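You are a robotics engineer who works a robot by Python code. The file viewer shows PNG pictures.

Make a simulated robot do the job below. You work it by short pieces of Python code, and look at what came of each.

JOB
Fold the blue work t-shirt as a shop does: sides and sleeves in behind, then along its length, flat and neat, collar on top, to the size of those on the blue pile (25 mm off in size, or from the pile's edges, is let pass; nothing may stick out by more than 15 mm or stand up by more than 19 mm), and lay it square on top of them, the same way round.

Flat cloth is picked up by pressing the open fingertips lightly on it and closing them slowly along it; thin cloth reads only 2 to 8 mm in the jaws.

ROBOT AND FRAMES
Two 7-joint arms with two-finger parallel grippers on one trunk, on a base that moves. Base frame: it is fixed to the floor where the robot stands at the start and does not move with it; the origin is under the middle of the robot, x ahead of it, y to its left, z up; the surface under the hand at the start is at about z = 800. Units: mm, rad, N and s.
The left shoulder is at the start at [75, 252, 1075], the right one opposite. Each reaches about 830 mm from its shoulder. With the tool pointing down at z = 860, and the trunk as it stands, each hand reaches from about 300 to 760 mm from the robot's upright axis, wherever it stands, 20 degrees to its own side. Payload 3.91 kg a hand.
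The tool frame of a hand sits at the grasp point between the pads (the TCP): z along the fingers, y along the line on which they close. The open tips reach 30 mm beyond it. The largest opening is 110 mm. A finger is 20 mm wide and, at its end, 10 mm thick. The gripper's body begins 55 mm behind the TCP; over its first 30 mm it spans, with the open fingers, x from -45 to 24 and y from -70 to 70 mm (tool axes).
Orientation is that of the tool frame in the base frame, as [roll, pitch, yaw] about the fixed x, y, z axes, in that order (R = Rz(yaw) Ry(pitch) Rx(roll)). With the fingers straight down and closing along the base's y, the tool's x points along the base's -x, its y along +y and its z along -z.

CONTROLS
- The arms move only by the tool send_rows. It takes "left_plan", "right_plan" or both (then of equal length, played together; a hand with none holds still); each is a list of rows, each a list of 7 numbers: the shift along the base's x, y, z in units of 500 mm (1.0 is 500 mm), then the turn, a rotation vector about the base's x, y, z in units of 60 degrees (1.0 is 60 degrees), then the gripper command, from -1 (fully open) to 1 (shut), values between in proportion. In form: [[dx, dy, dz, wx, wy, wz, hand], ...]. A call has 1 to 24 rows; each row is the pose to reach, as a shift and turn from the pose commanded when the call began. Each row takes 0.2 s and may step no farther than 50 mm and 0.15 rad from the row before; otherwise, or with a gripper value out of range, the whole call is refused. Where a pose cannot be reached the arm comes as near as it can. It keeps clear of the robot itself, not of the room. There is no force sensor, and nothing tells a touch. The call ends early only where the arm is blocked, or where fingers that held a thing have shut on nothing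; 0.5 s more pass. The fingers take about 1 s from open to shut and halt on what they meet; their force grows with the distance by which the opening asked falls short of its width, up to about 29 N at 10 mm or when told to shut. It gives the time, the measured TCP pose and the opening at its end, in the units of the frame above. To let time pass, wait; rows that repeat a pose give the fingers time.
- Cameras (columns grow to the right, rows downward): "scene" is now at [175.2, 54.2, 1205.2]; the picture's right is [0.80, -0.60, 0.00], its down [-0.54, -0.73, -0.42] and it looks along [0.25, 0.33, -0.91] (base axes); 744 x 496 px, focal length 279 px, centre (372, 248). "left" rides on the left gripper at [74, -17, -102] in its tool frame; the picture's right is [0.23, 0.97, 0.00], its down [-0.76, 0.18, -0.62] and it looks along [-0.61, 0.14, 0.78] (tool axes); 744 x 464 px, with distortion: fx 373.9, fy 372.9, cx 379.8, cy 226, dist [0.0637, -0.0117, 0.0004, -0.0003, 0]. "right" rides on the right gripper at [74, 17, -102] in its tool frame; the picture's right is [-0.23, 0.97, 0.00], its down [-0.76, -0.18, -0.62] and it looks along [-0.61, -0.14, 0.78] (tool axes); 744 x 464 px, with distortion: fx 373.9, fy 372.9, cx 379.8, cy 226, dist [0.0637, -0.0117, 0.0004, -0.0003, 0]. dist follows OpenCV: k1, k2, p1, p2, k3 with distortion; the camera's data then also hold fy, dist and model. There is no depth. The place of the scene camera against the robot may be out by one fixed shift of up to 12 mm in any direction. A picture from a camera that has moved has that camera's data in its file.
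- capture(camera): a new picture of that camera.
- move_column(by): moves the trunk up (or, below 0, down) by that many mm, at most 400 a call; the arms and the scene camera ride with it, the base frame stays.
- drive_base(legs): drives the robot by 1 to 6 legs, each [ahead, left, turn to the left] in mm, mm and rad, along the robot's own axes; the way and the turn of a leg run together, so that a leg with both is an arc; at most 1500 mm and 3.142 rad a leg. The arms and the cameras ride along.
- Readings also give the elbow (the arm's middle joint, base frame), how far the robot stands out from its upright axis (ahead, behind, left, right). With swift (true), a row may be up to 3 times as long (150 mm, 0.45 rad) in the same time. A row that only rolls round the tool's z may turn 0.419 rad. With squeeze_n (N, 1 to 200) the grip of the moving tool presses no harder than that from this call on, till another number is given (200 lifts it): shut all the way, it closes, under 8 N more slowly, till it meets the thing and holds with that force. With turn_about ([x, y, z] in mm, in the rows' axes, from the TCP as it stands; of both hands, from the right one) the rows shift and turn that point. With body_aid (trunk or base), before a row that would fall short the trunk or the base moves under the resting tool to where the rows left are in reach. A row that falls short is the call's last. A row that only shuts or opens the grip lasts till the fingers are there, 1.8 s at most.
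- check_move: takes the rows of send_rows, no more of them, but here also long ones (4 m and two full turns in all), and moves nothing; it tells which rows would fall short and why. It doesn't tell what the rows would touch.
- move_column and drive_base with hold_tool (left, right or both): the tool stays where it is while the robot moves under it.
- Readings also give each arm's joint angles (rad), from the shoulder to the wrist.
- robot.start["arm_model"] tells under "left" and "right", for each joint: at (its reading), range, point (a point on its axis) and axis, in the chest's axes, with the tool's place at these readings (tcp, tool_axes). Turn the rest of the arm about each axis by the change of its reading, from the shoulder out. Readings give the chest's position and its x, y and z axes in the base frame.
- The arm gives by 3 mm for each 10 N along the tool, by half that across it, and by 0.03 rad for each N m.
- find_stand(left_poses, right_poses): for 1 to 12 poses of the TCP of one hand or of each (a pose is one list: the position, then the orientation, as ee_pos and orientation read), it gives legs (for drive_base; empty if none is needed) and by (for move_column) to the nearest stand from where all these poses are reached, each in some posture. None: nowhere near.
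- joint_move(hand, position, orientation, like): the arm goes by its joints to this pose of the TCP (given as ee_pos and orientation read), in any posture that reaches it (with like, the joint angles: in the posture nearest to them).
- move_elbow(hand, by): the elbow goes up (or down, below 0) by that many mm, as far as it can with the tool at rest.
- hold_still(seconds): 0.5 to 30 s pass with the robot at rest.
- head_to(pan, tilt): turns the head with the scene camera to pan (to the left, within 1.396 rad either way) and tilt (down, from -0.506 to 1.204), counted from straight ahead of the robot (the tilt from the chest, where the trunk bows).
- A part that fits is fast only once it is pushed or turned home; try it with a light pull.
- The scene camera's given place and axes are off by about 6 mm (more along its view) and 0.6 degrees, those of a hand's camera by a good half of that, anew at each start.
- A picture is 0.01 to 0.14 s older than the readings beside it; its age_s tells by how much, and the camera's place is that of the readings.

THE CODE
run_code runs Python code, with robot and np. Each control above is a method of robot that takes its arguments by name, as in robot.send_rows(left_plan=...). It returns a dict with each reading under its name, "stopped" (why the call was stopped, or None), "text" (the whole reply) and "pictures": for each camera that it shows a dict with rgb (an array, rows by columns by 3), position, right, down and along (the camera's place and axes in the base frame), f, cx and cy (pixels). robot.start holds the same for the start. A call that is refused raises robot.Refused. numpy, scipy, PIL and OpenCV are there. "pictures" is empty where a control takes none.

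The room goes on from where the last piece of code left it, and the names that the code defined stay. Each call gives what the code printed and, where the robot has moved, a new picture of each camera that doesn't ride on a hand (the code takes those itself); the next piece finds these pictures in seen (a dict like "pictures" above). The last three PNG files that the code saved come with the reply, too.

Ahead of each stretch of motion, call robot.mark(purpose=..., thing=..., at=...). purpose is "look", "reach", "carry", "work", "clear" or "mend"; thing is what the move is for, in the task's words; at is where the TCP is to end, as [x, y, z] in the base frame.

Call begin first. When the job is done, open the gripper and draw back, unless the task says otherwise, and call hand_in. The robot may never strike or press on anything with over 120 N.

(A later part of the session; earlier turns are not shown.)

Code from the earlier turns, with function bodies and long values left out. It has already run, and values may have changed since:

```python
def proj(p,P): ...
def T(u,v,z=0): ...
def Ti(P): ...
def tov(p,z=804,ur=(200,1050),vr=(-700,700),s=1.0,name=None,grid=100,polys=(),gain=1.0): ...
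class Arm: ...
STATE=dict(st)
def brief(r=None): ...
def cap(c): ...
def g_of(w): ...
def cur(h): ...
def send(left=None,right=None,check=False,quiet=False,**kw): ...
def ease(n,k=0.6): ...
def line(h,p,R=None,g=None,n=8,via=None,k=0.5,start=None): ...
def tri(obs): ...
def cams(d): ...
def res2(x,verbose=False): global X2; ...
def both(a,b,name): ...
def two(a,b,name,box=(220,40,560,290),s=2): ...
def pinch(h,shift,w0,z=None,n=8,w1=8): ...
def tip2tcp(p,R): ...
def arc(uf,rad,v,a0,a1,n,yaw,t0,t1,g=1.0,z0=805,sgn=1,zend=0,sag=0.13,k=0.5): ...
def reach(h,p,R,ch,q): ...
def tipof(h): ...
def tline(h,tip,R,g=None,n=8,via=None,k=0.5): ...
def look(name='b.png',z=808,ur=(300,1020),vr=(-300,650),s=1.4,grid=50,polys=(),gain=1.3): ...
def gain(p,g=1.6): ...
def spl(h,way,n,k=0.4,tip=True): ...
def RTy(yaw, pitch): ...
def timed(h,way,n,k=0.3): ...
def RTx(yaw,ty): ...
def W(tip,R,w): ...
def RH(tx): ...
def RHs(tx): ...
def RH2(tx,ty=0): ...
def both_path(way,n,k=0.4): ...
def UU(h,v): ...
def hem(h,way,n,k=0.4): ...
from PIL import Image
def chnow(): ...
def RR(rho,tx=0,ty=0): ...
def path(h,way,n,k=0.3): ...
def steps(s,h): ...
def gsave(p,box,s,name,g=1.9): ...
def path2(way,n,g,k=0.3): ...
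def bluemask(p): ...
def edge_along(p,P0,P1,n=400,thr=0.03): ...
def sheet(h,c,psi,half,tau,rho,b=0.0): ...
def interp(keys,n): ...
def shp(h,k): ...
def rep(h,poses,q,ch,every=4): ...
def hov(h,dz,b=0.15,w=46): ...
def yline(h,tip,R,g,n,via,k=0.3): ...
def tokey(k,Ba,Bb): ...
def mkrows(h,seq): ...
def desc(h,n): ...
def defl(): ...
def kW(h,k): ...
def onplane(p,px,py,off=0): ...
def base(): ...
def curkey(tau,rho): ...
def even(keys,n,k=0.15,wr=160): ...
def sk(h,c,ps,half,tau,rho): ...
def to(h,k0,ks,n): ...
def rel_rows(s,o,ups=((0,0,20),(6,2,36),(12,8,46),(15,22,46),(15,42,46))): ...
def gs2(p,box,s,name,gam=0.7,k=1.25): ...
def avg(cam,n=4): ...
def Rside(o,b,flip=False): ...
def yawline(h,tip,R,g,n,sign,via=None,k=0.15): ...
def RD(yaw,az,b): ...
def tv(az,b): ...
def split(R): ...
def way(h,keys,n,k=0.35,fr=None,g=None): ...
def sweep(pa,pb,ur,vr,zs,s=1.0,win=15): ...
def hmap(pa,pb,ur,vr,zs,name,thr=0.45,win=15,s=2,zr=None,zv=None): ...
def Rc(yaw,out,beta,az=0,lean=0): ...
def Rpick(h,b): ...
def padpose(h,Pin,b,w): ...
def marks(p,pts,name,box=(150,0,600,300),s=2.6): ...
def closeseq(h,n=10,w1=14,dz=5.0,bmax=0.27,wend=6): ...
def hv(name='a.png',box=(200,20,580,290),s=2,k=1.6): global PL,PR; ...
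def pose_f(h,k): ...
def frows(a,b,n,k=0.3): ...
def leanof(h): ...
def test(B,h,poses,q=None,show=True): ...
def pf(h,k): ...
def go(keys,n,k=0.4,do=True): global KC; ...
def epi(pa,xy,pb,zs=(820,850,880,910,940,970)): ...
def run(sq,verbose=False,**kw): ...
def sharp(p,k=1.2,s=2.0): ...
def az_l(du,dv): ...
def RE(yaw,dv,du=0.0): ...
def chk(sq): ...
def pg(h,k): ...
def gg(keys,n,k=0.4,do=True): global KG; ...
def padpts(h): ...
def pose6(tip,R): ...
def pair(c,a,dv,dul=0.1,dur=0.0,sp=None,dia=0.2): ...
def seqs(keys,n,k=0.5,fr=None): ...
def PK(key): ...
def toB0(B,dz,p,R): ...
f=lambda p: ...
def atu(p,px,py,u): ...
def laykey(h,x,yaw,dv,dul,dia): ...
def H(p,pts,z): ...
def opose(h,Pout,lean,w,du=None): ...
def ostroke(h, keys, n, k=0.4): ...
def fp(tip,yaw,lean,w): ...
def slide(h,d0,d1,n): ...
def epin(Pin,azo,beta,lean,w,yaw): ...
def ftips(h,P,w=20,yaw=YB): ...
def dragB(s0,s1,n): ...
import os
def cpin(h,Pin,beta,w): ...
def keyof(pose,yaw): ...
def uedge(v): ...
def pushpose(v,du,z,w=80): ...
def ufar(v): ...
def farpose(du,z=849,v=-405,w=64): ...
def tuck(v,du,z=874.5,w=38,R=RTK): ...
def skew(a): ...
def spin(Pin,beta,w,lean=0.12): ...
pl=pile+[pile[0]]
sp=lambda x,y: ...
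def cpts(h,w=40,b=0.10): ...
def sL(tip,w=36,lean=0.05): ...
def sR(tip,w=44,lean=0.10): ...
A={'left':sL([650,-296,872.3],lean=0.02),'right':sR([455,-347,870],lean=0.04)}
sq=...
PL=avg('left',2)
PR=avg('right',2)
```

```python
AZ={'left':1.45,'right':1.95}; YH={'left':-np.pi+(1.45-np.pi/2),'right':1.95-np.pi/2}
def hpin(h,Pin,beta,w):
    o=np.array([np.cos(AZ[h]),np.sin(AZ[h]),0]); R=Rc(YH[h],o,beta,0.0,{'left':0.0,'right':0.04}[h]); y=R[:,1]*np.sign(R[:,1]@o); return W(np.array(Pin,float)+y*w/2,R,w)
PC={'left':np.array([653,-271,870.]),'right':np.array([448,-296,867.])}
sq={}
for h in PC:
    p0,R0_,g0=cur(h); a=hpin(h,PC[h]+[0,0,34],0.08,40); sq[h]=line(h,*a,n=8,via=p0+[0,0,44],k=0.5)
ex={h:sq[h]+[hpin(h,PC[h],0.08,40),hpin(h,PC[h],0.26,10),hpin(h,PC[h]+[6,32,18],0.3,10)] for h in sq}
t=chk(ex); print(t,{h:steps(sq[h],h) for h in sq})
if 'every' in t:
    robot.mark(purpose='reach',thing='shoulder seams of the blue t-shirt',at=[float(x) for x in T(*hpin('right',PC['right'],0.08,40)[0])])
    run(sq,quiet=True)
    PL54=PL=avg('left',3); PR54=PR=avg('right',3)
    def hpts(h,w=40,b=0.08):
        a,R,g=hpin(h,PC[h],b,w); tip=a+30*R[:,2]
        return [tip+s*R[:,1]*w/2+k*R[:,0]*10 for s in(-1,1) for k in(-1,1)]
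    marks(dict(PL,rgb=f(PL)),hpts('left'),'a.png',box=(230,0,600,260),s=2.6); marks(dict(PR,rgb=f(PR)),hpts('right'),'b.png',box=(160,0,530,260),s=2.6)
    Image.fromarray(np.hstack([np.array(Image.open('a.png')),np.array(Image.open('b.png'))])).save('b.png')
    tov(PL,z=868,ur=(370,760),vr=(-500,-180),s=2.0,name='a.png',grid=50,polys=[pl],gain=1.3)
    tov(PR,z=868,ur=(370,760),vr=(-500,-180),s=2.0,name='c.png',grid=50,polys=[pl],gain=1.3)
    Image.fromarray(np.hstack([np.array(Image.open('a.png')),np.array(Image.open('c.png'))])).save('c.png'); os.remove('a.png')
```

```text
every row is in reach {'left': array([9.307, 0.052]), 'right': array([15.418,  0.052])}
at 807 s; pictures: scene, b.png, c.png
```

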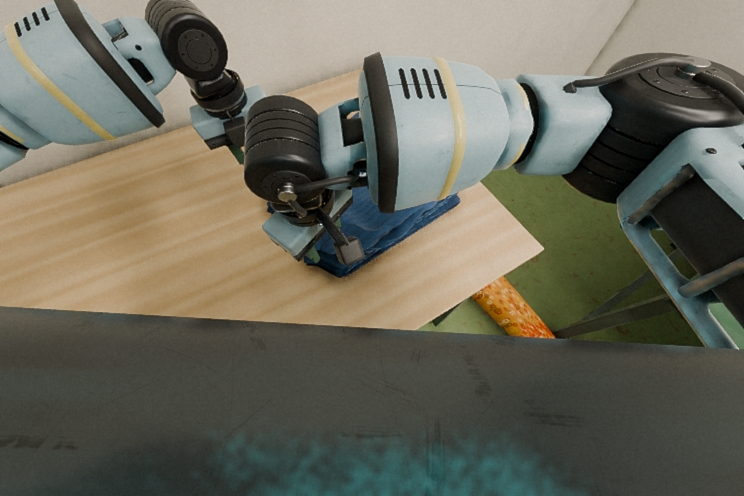

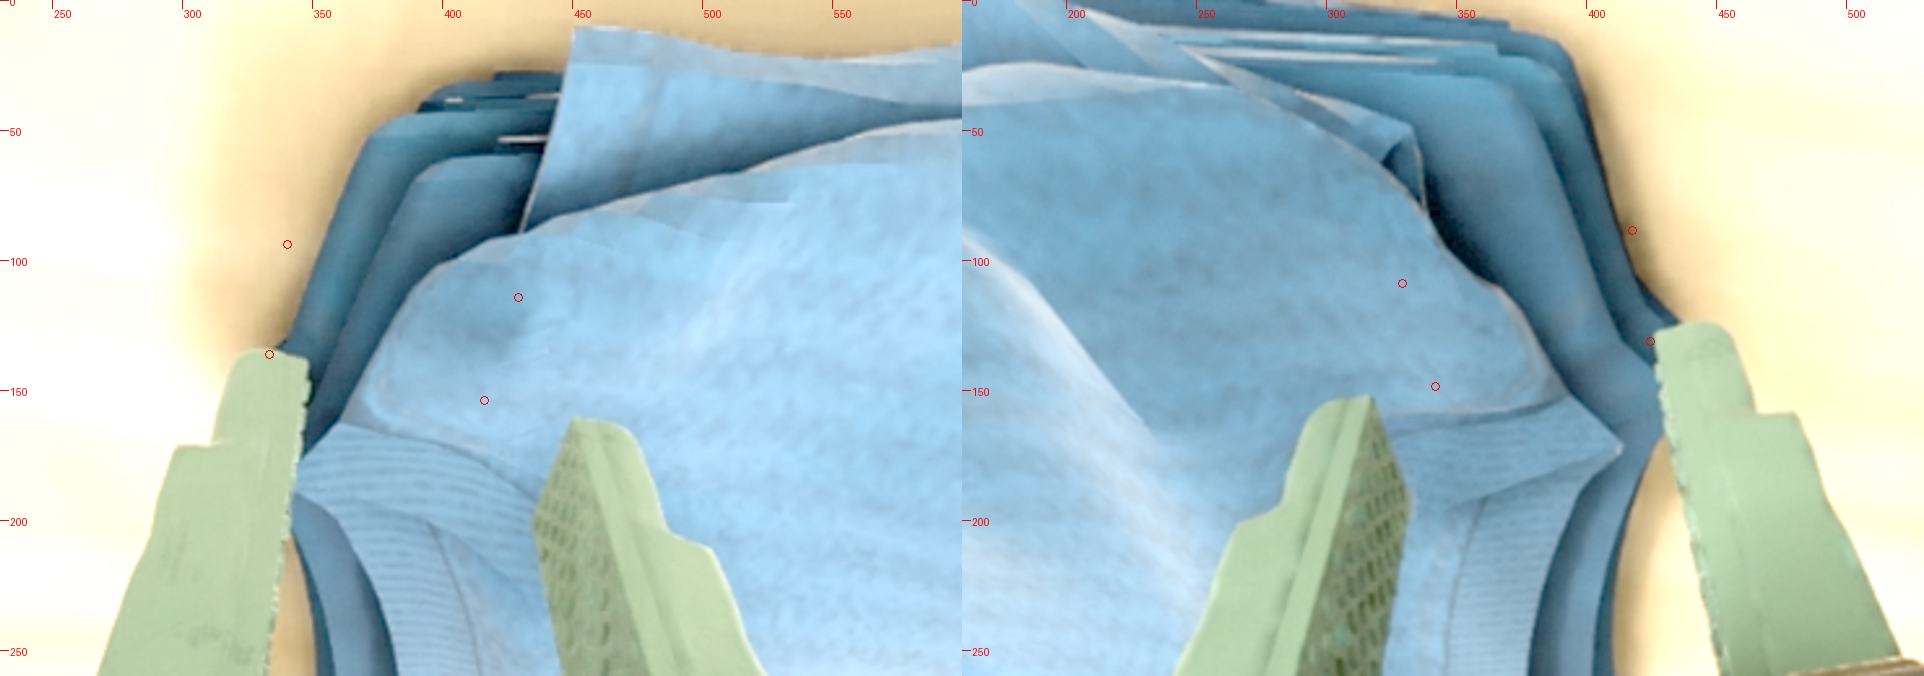

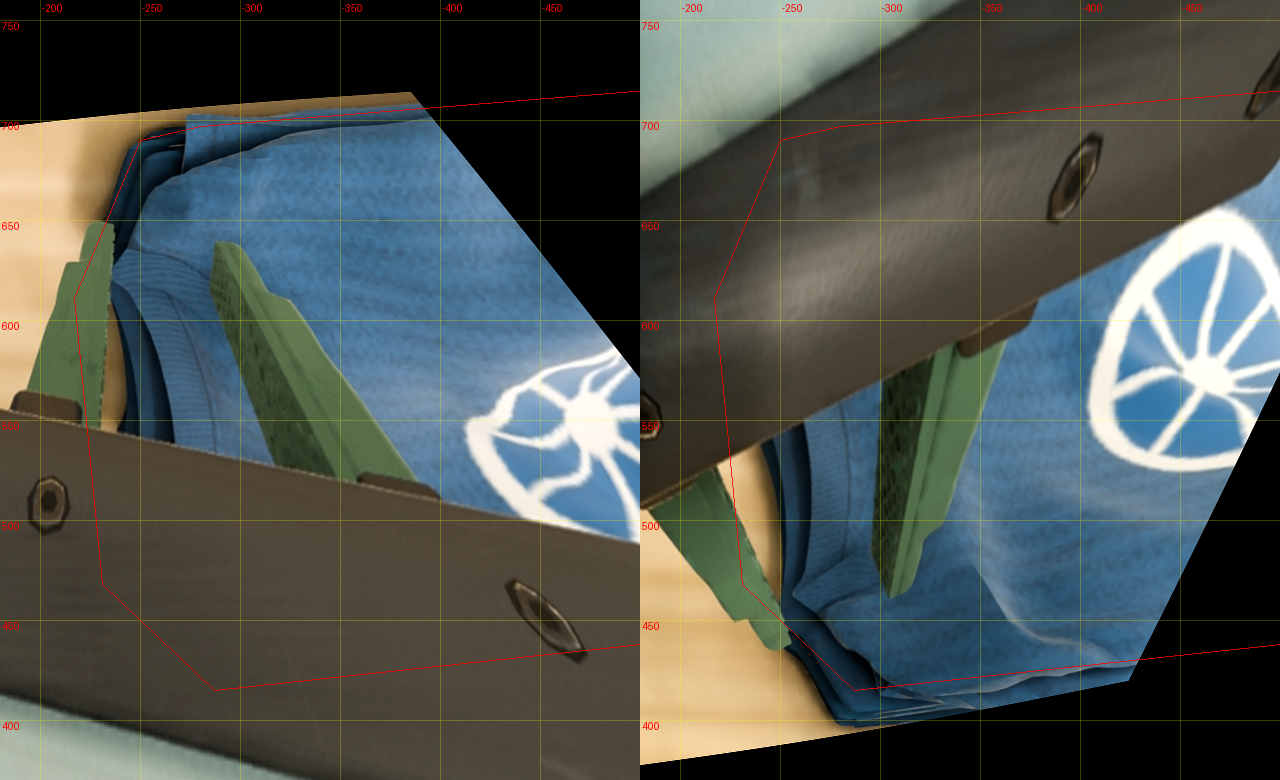

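```python
PC={'left':np.array([654,-274,869.]),'right':np.array([449,-298,866.])}
run({h:line(h,*hpin(h,PC[h],0.10,38),n=5,k=0.7) for h in PC},quiet=True); defl()
PL=avg('left',2); PR=avg('right',2); two(dict(PL,rgb=f(PL)),dict(PR,rgb=f(PR)),'b.png',(220,10,540,250),3)
```

```text
left defl [-0.6  0.1  0.8] pads [array([ 658. , -236.1,  866. ]), array([ 653.5, -274.1,  869.9])]
right defl [-0.2 -0.3  0.2] pads [array([ 448.7, -298.2,  866.1]), array([ 434.6, -263. ,  862.4])]
at 808 s; pictures: scene, b.png
```

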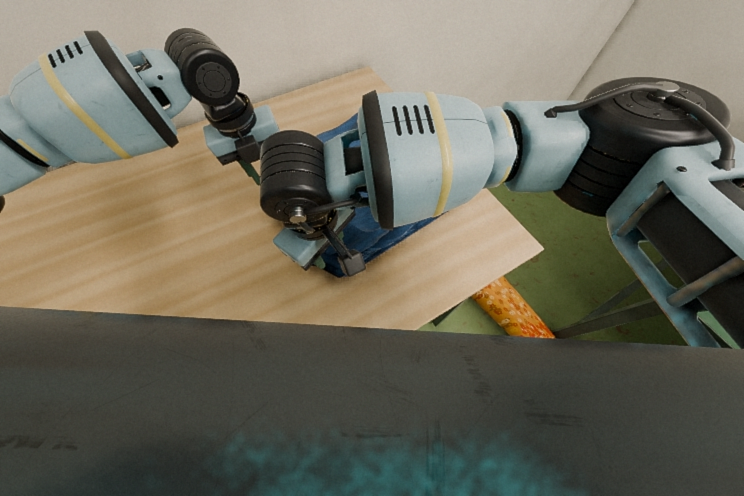

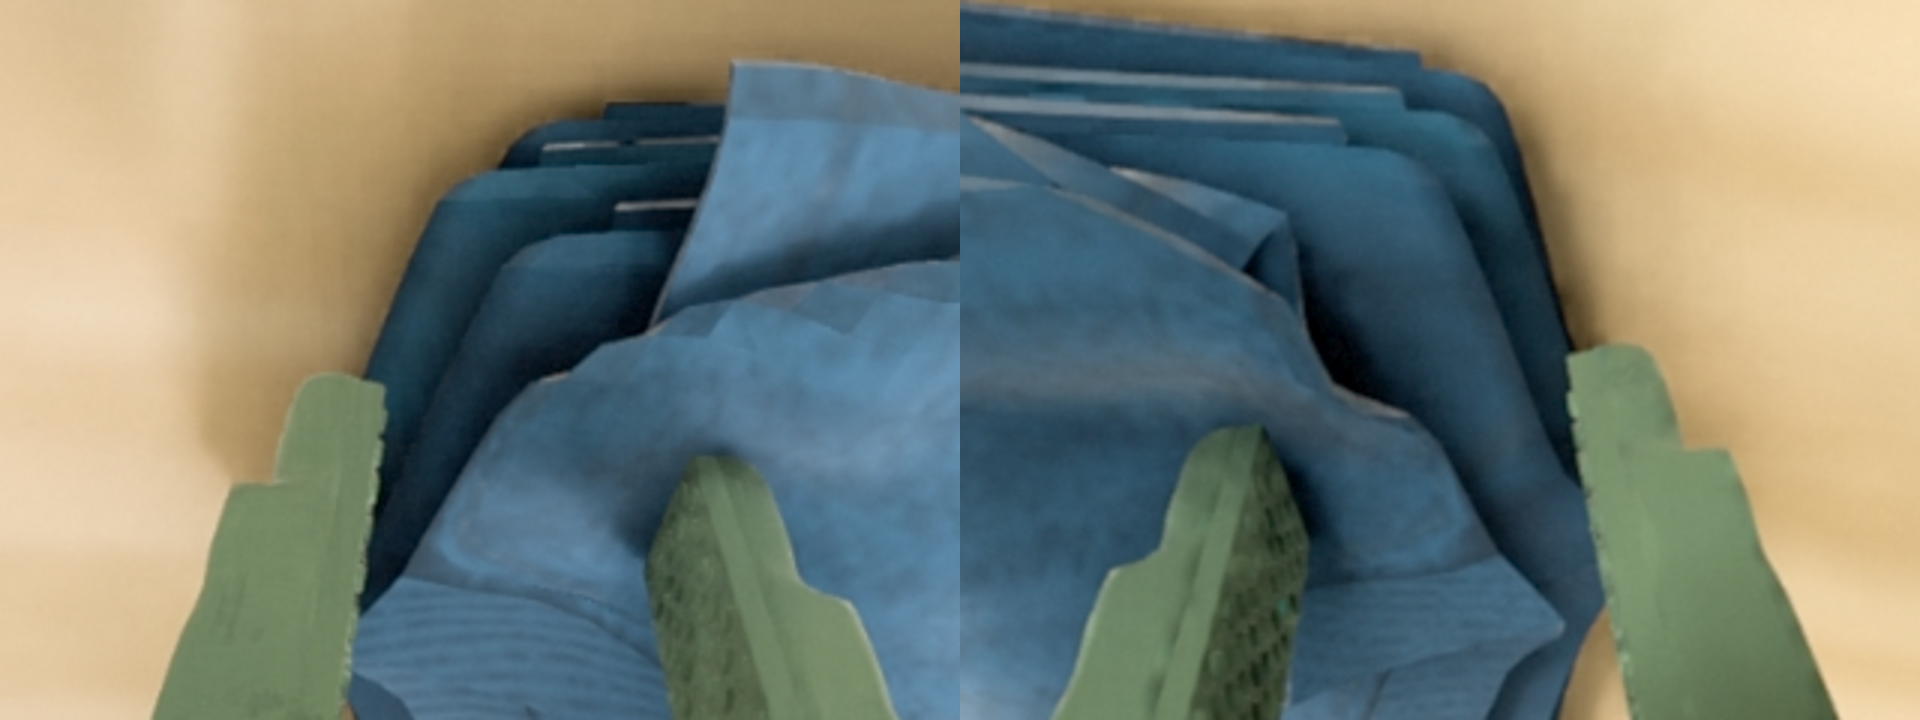

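```python
PC['left'][2]=868.0; PC['right'][2]=863.8
sq={}
for h in PC:
    dz={'left':4.2,'right':3.6}[h]
    s=[hpin(h,PC[h],min(0.24,np.arcsin(dz/w)),w) for w in (34,29,24,20,16,13)]
    a,R,g=hpin(h,PC[h]+[0,1,0],0.26,9); sq[h]=s+[(a,R,1.0),(a,R,1.0)]
run(sq,quiet=True); defl(); print(STATE['left_grip_width'],STATE['right_grip_width'])
PL=avg('left',2); PR=avg('right',2); two(dict(PL,rgb=f(PL)),dict(PR,rgb=f(PR)),'b.png',(220,10,540,250),3)
```

```text
left defl [-0.3  0.7  1.1] pads [array([ 654.4, -265.6,  867.3]), array([ 653.8, -270.6,  868.6])]
right defl [-0.2  0.5 -0. ] pads [array([ 447.5, -293.1,  862.8]), array([ 447. , -291.8,  862.4])]
5.2 1.4
at 810 s; pictures: scene, b.png
```

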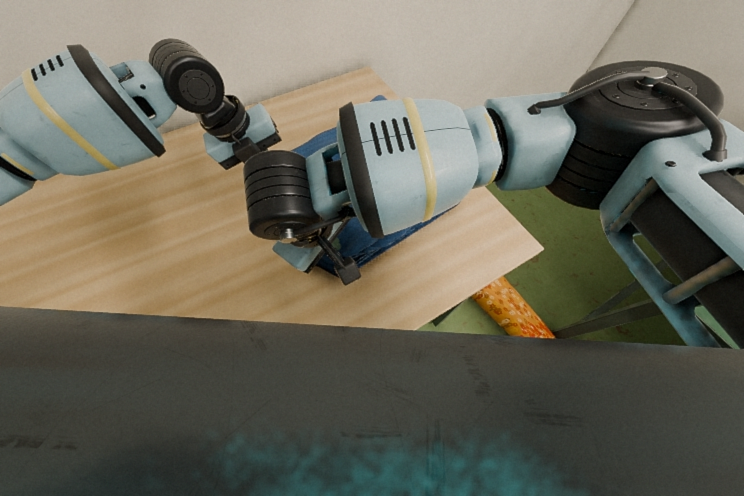

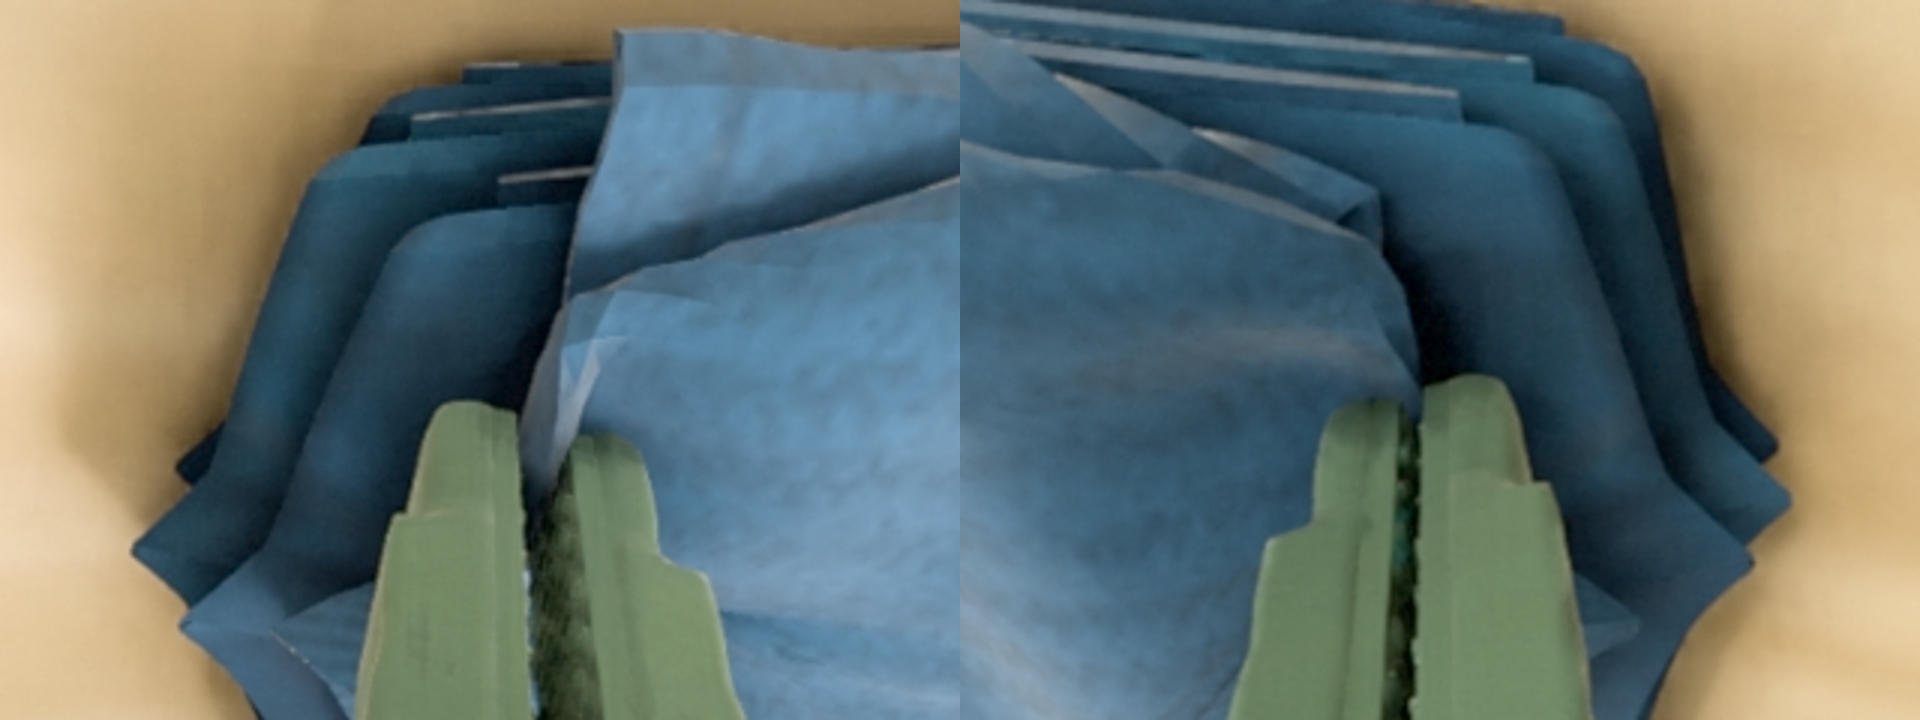

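```python
G0={h:cur(h) for h in PC}
robot.mark(purpose='work',thing='top half of the blue t-shirt, drawn forward to the pile\'s collar',at=[float(x) for x in T(*(G0['right'][0]+[3,30,10]))])
sq={h:line(h,G0[h][0]+d,G0[h][1],1.0,n=4,via=G0[h][0]+[0,1,12],k=0.5) for h,d in(('left',[4,12,16]),('right',[2,12,16]))}
run(sq,quiet=True); defl(); print(STATE['left_grip_width'],STATE['right_grip_width'])
PL=avg('left',2); PR=avg('right',2); two(dict(PL,rgb=f(PL)),dict(PR,rgb=f(PR)),'b.png',(220,10,540,250),3)
```

```text
left defl [-0.2 -0.4  0.4] pads [array([ 658.6, -254.9,  882.6]), array([ 658. , -259.6,  883.9])]
right defl [ 0.  -0.6 -0.2] pads [array([ 449.7, -282.1,  878.6]), array([ 449.2, -280.8,  878.2])]
4.9 1.4
at 812 s; pictures: scene, b.png
```

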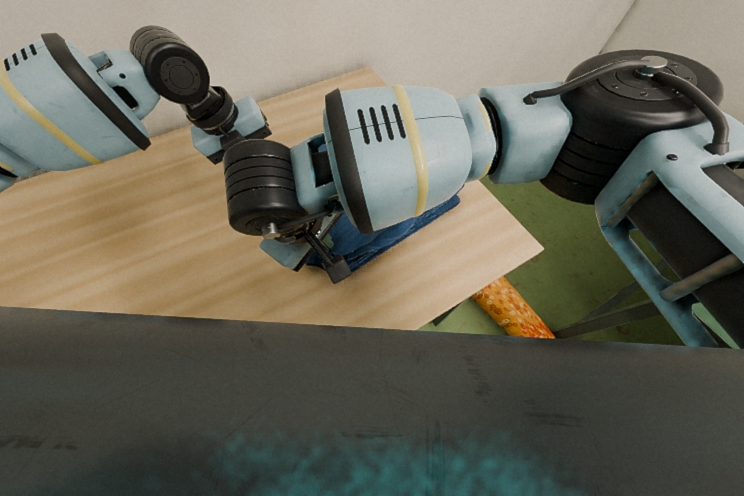

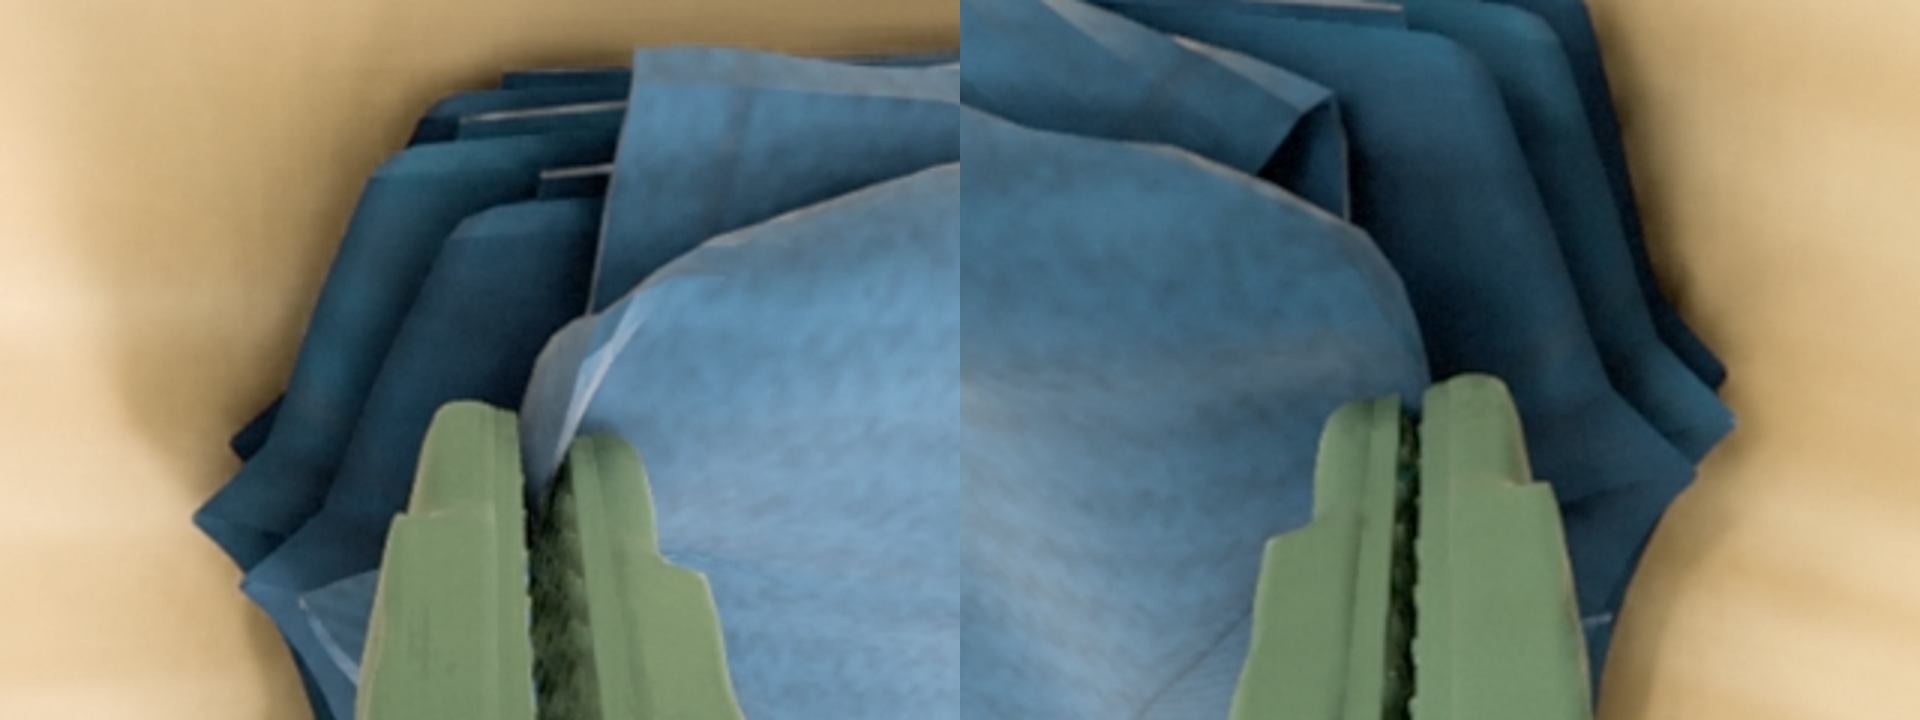

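```python
sq={h:line(h,G0[h][0]+d,G0[h][1],1.0,n=6,k=0.6) for h,d in(('left',[15,32,18]),('right',[0,32,18]))}
run(sq,quiet=True); defl(); print(STATE['left_grip_width'],STATE['right_grip_width'])
PL55=PL=avg('left',3); PR55=PR=avg('right',3); S=avg('scene',3)
two(dict(PL,rgb=f(PL)),dict(PR,rgb=f(PR)),'b.png',(130,0,610,280),2)
tov(PL,z=872,ur=(370,760),vr=(-560,-180),s=2.0,name='a.png',grid=50,polys=[pl],gain=1.3)
tov(PR,z=872,ur=(370,760),vr=(-560,-180),s=2.0,name='c.png',grid=50,polys=[pl],gain=1.3)
Image.fromarray(np.hstack([np.array(Image.open('a.png')),np.array(Image.open('c.png'))])).save('c.png'); gs2(S,(240,85,480,290),4,'a.png')
print(Ti(PL['position']),Ti(PR['position']))
```

```text
left defl [-0.4  0.3 -0.5] pads [array([ 669.3, -234.2,  883.7]), array([ 668.7, -238.9,  885. ])]
right defl [ 0.2 -0.5 -0.5] pads [array([ 448. , -262. ,  880.3]), array([ 447.4, -260.7,  880. ])]
4.9 1.4
[ 743.449 -193.794 1003.078] [ 359.029 -242.783  998.5  ]
at 818 s; pictures: scene, b.png, c.png, a.png
```

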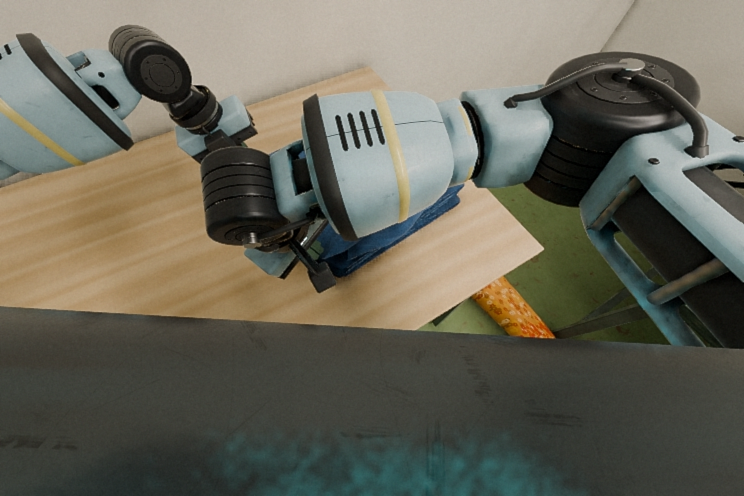

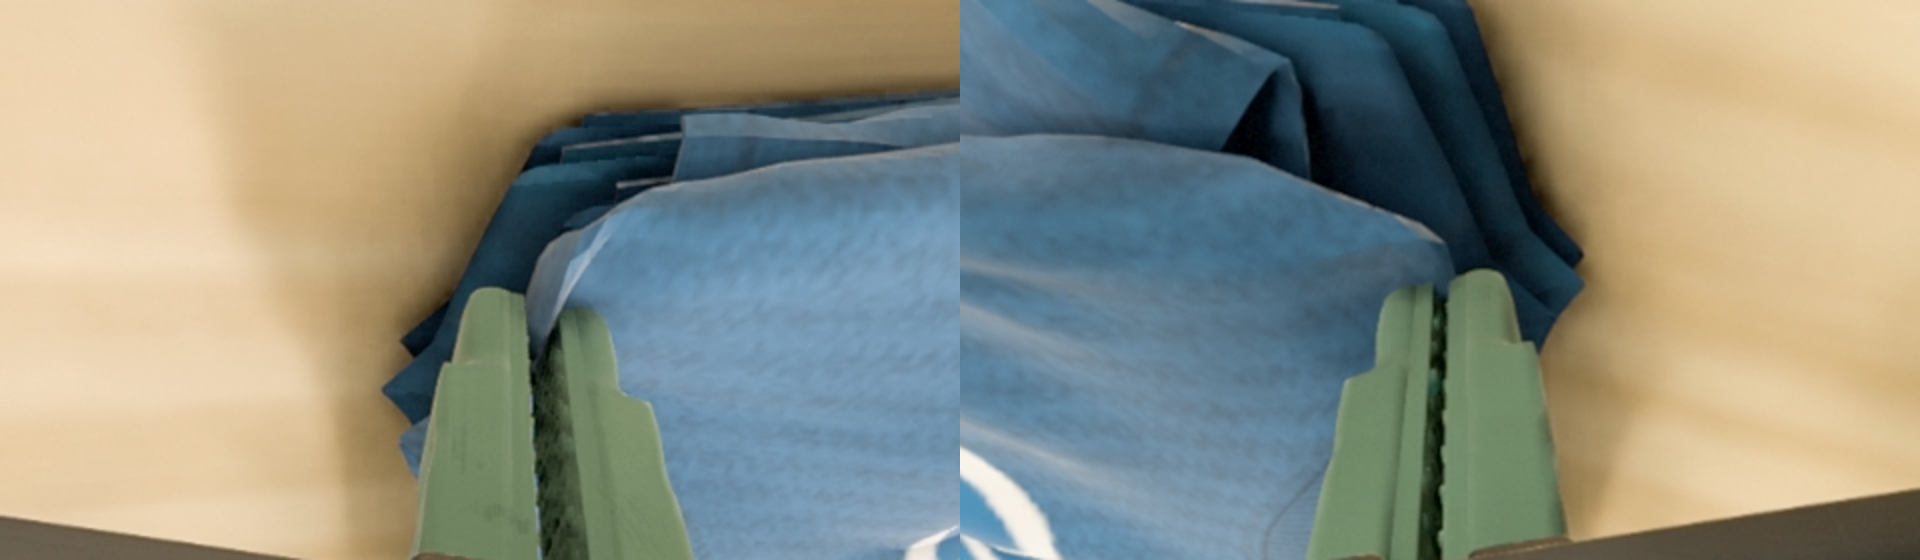

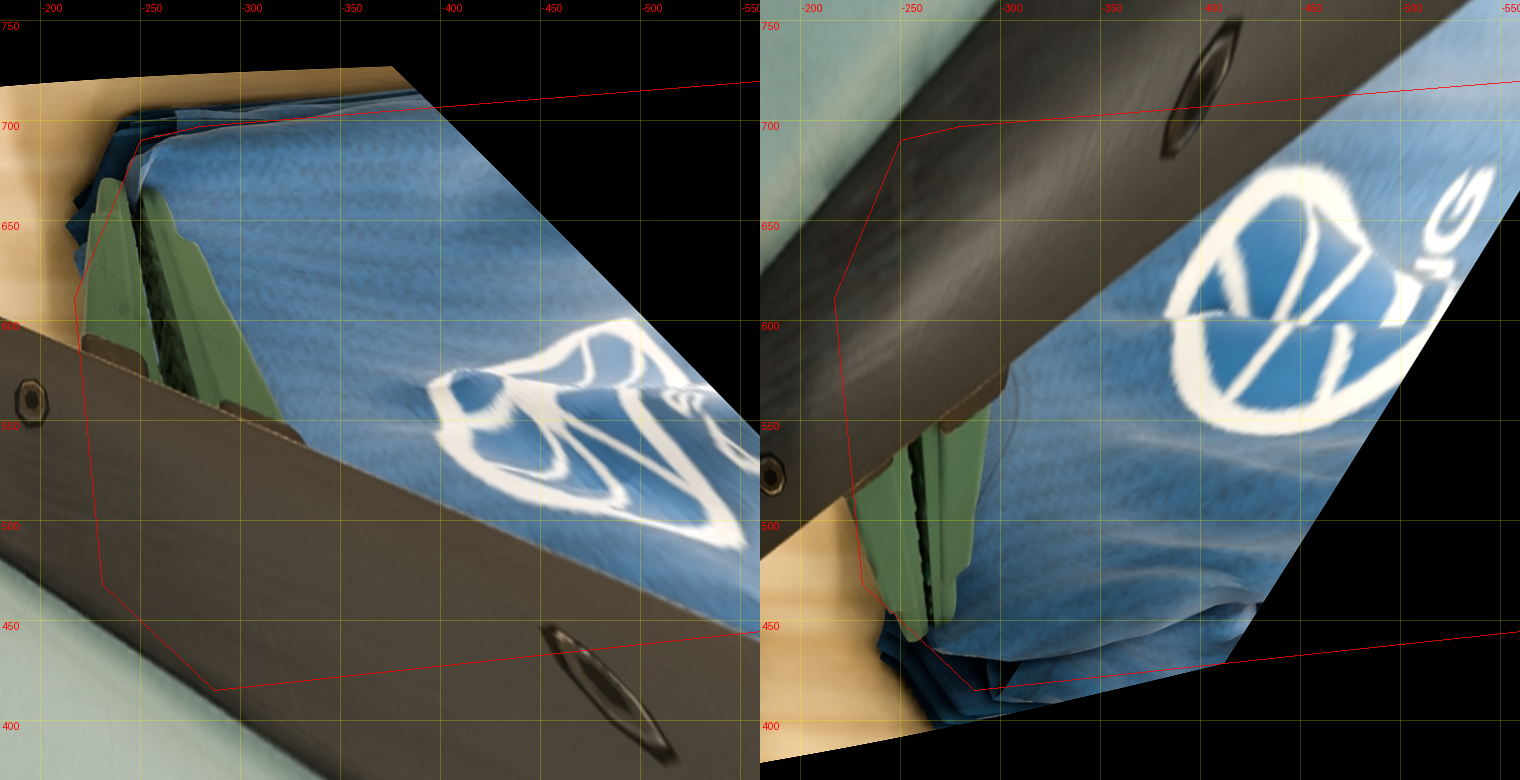

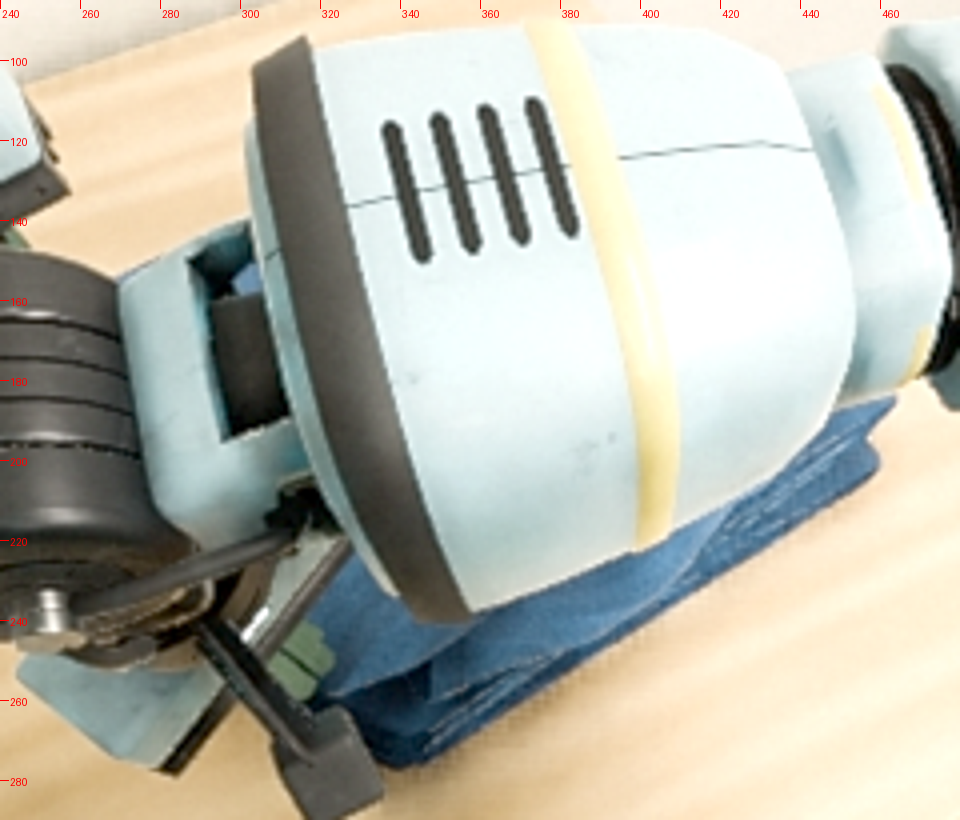

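```python
brief(); defl()
PL=avg('left',3); PR=avg('right',3)
gs2(PR,(0,0,544,330),2.4,'a.png'); gs2(PL,(200,0,744,330),2.4,'b.png')
print('logo',tri([(PL,*proj(PL,T(545,-480,872))),(PR,*proj(PR,T(603,-448,872)))]))
```

```text
t 816.7 stopped None base [  78.4 -136.4] -0.582 chest [133.8, -136.5, 1182.0]
  left [ 670.  -228.8  913.3] rot [0.03  0.402 2.998] w 4.9 q [1.573, 0.853, -1.241, 1.66, 1.412, -1.367, -1.927] elb [ 578.  113. 1090.]
  right [ 443.6 -254.7  909.1] rot [-0.248 -0.092  0.385] w 1.4 q [1.878, -0.14, -1.738, 1.689, -1.878, 1.602, -2.257] elb [ 297. -493. 1139.]
left defl [-0.4  0.3 -0.5] pads [array([ 669.3, -234.2,  883.7]), array([ 668.7, -238.9,  885. ])]
right defl [ 0.2 -0.5 -0.5] pads [array([ 448. , -262. ,  880.3]), array([ 447.4, -260.7,  880. ])]
logo (array([ 578.2, -429.2,  889.6]), [array([-9.2, -4.5]), array([-9. ,  4.7])])
at 822 s; pictures: a.png, b.png
```

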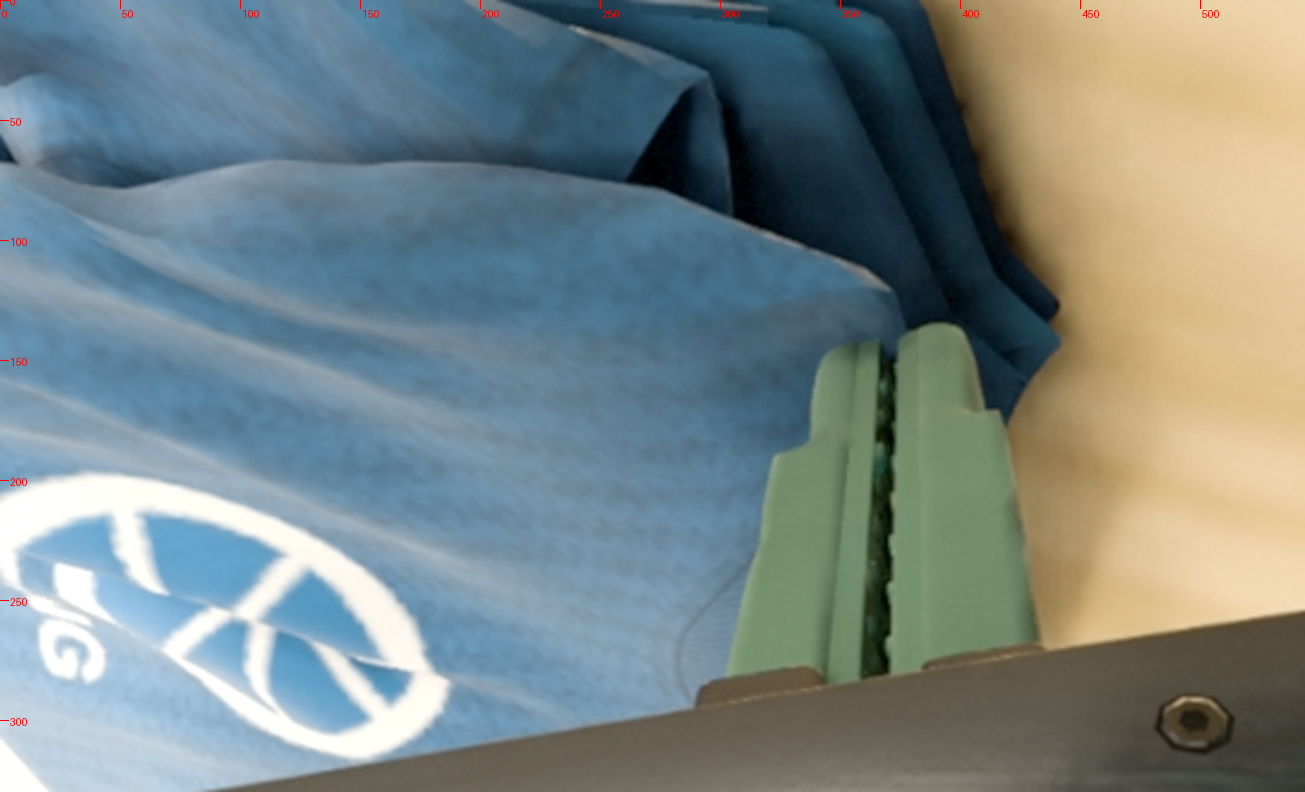

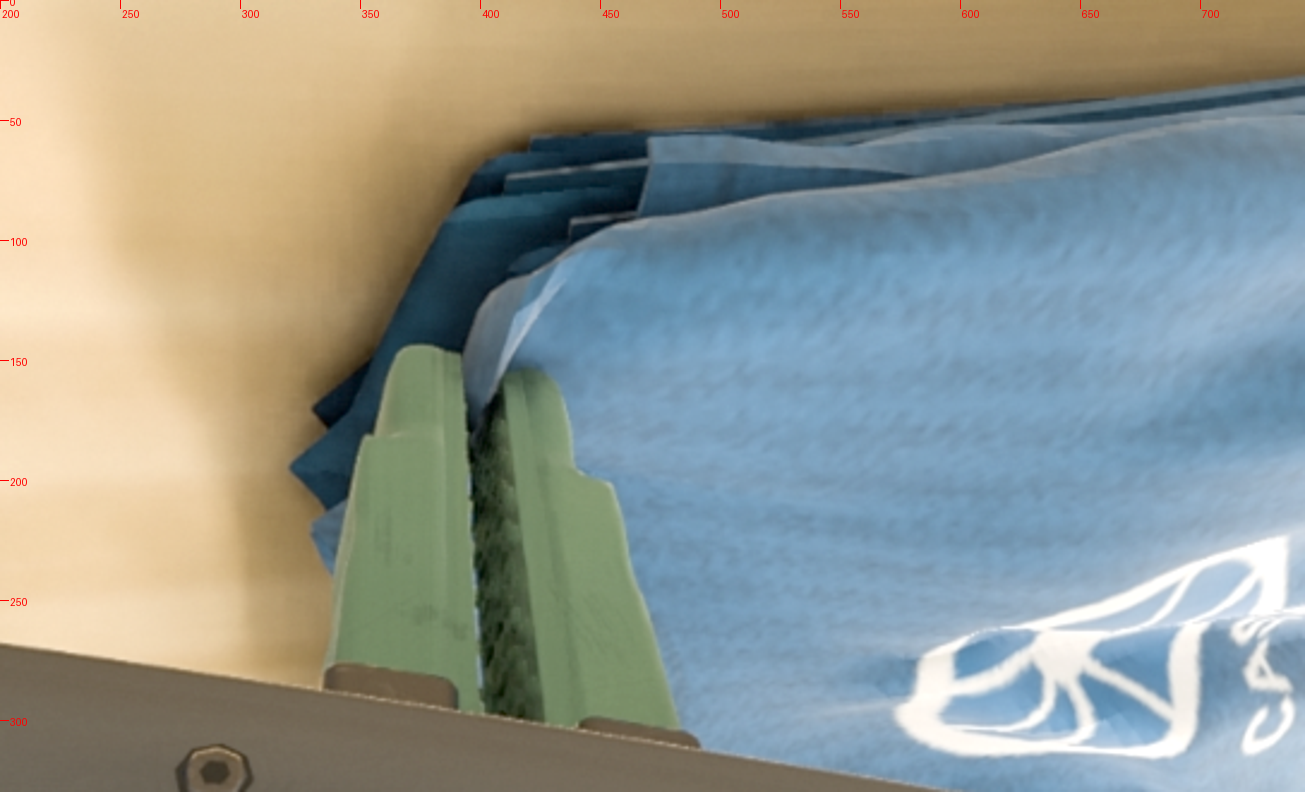

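```python
sq={}
for h,d,vi in(('left',[11,25,3],[6,30,20]),('right',[-10,25,4],[-16,30,20])):
    sq[h]=line(h,G0[h][0]+d,G0[h][1],1.0,n=7,via=G0[h][0]+vi,k=0.6)
run(sq,quiet=True); defl(); print(STATE['left_grip_width'],STATE['right_grip_width'])
PL=avg('left',3); PR=avg('right',3)
two(dict(PL,rgb=f(PL)),dict(PR,rgb=f(PR)),'b.png',(130,0,610,280),2)
tov(PL,z=870,ur=(370,760),vr=(-560,-180),s=2.0,name='a.png',grid=50,polys=[pl],gain=1.3)
tov(PR,z=870,ur=(370,760),vr=(-560,-180),s=2.0,name='c.png',grid=50,polys=[pl],gain=1.3)
Image.fromarray(np.hstack([np.array(Image.open('a.png')),np.array(Image.open('c.png'))])).save('c.png'); os.remove('a.png')
```

```text
left defl [-0.2 -0.3  0.1] pads [array([ 665.4, -241.8,  869.3]), array([ 664.9, -246.5,  870.6])]
right defl [ 0.8 -0.5 -0.4] pads [array([ 438.5, -269. ,  866.4]), array([ 438. , -267.7,  866.1])]
4.9 1.4
at 828 s; pictures: scene, b.png, c.png
```

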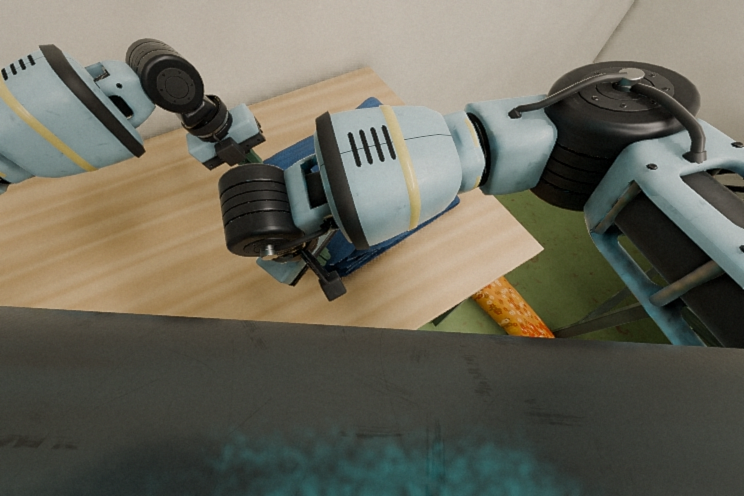

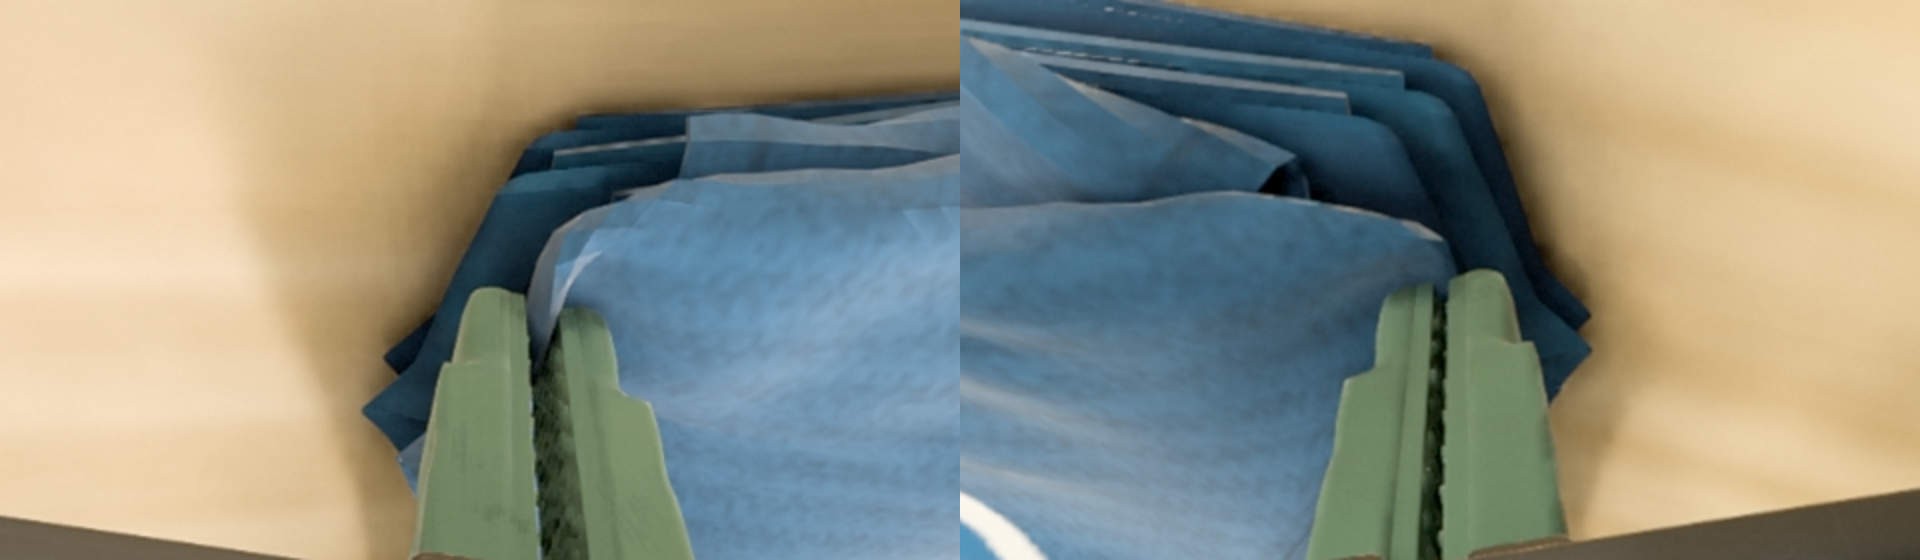

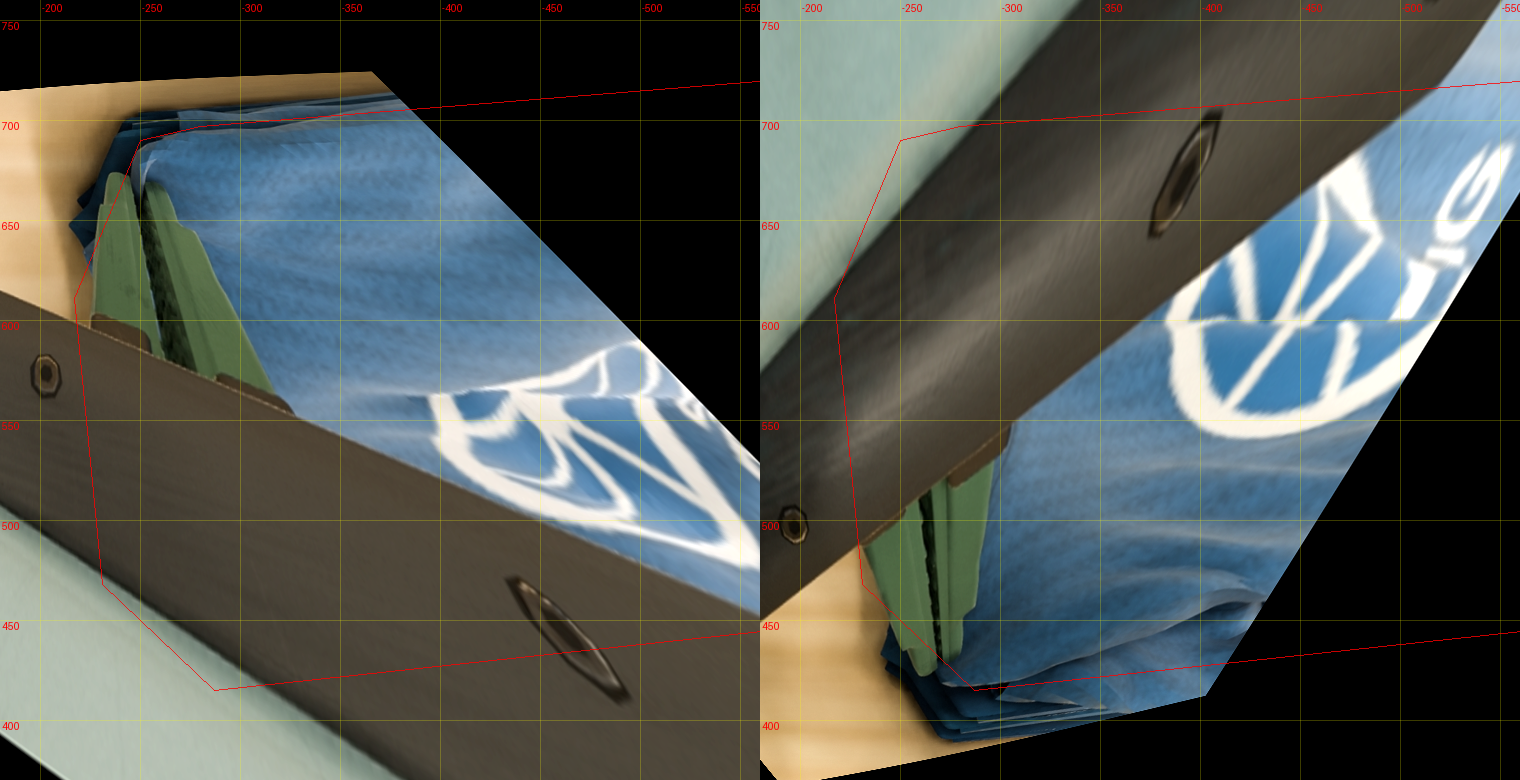

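```python
robot.mark(purpose='clear',thing='shoulder seams of the blue t-shirt',at=[float(x) for x in T(420,-440,1085)])
sq={}
for h,P0 in(('left',np.array([665,-247,871.])),('right',np.array([439.5,-271,867.]))):
    o=np.array([np.cos(AZ[h]),np.sin(AZ[h]),0])
    sq[h]=[hpin(h,P0,0.18,14),hpin(h,P0+o*1,0.08,28),hpin(h,P0+o*9+[0,0,-0.5],0.03,38),hpin(h,P0+o*19+[0,0,-0.5],0.02,44),hpin(h,P0+o*29+[0,0,1],0.02,46),hpin(h,P0+o*35+[0,0,15],0.02,48)]
run(sq,quiet=True)
sq={'left':way('left',[([680,-215,960],-np.pi+0.0,-1.2,0.08),([705,-385,1055],-np.pi+0.1,-1.3,0.2)],12,k=0.55,g=g_of(90)),
    'right':way('right',[([420,-245,960],0.25,-0.5,0.06),([410,-425,1045],0.12,-1.5,0.02)],12,k=0.55,g=g_of(90))}
robot.mark(purpose='look',thing='the blue t-shirt on the pile, to measure it',at=[float(x) for x in T(410,-425,1075)])
run(sq)
S56=S=avg('scene',6); PL56=PL=avg('left',4); PR56=PR=avg('right',4)
gs2(S,(240,85,480,290),5.5,'a.png'); gs2(PL,(60,0,744,330),2,'b.png'); gs2(PR,(0,0,684,330),2,'c.png')
```

```text
t 833.1 stopped None base [  78.4 -136.4] -0.582 chest [133.6, -136.7, 1181.8]
  left [ 703.9 -379.6 1085.2] rot [ 0.062 -0.298 -3.018] w 89.6 q [1.976, 0.319, -1.225, 1.026, 1.4, -1.669, -1.768] elb [ 576.  -70. 1186.]
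  right [ 410.  -424.6 1074.5] rot [-0.019 -0.001  0.119] w 91.0 q [2.077, 0.394, -1.421, 1.841, -1.438, 1.74, -2.379] elb [ 194. -636. 1212.]
at 833 s; pictures: scene, a.png, b.png, c.png
```

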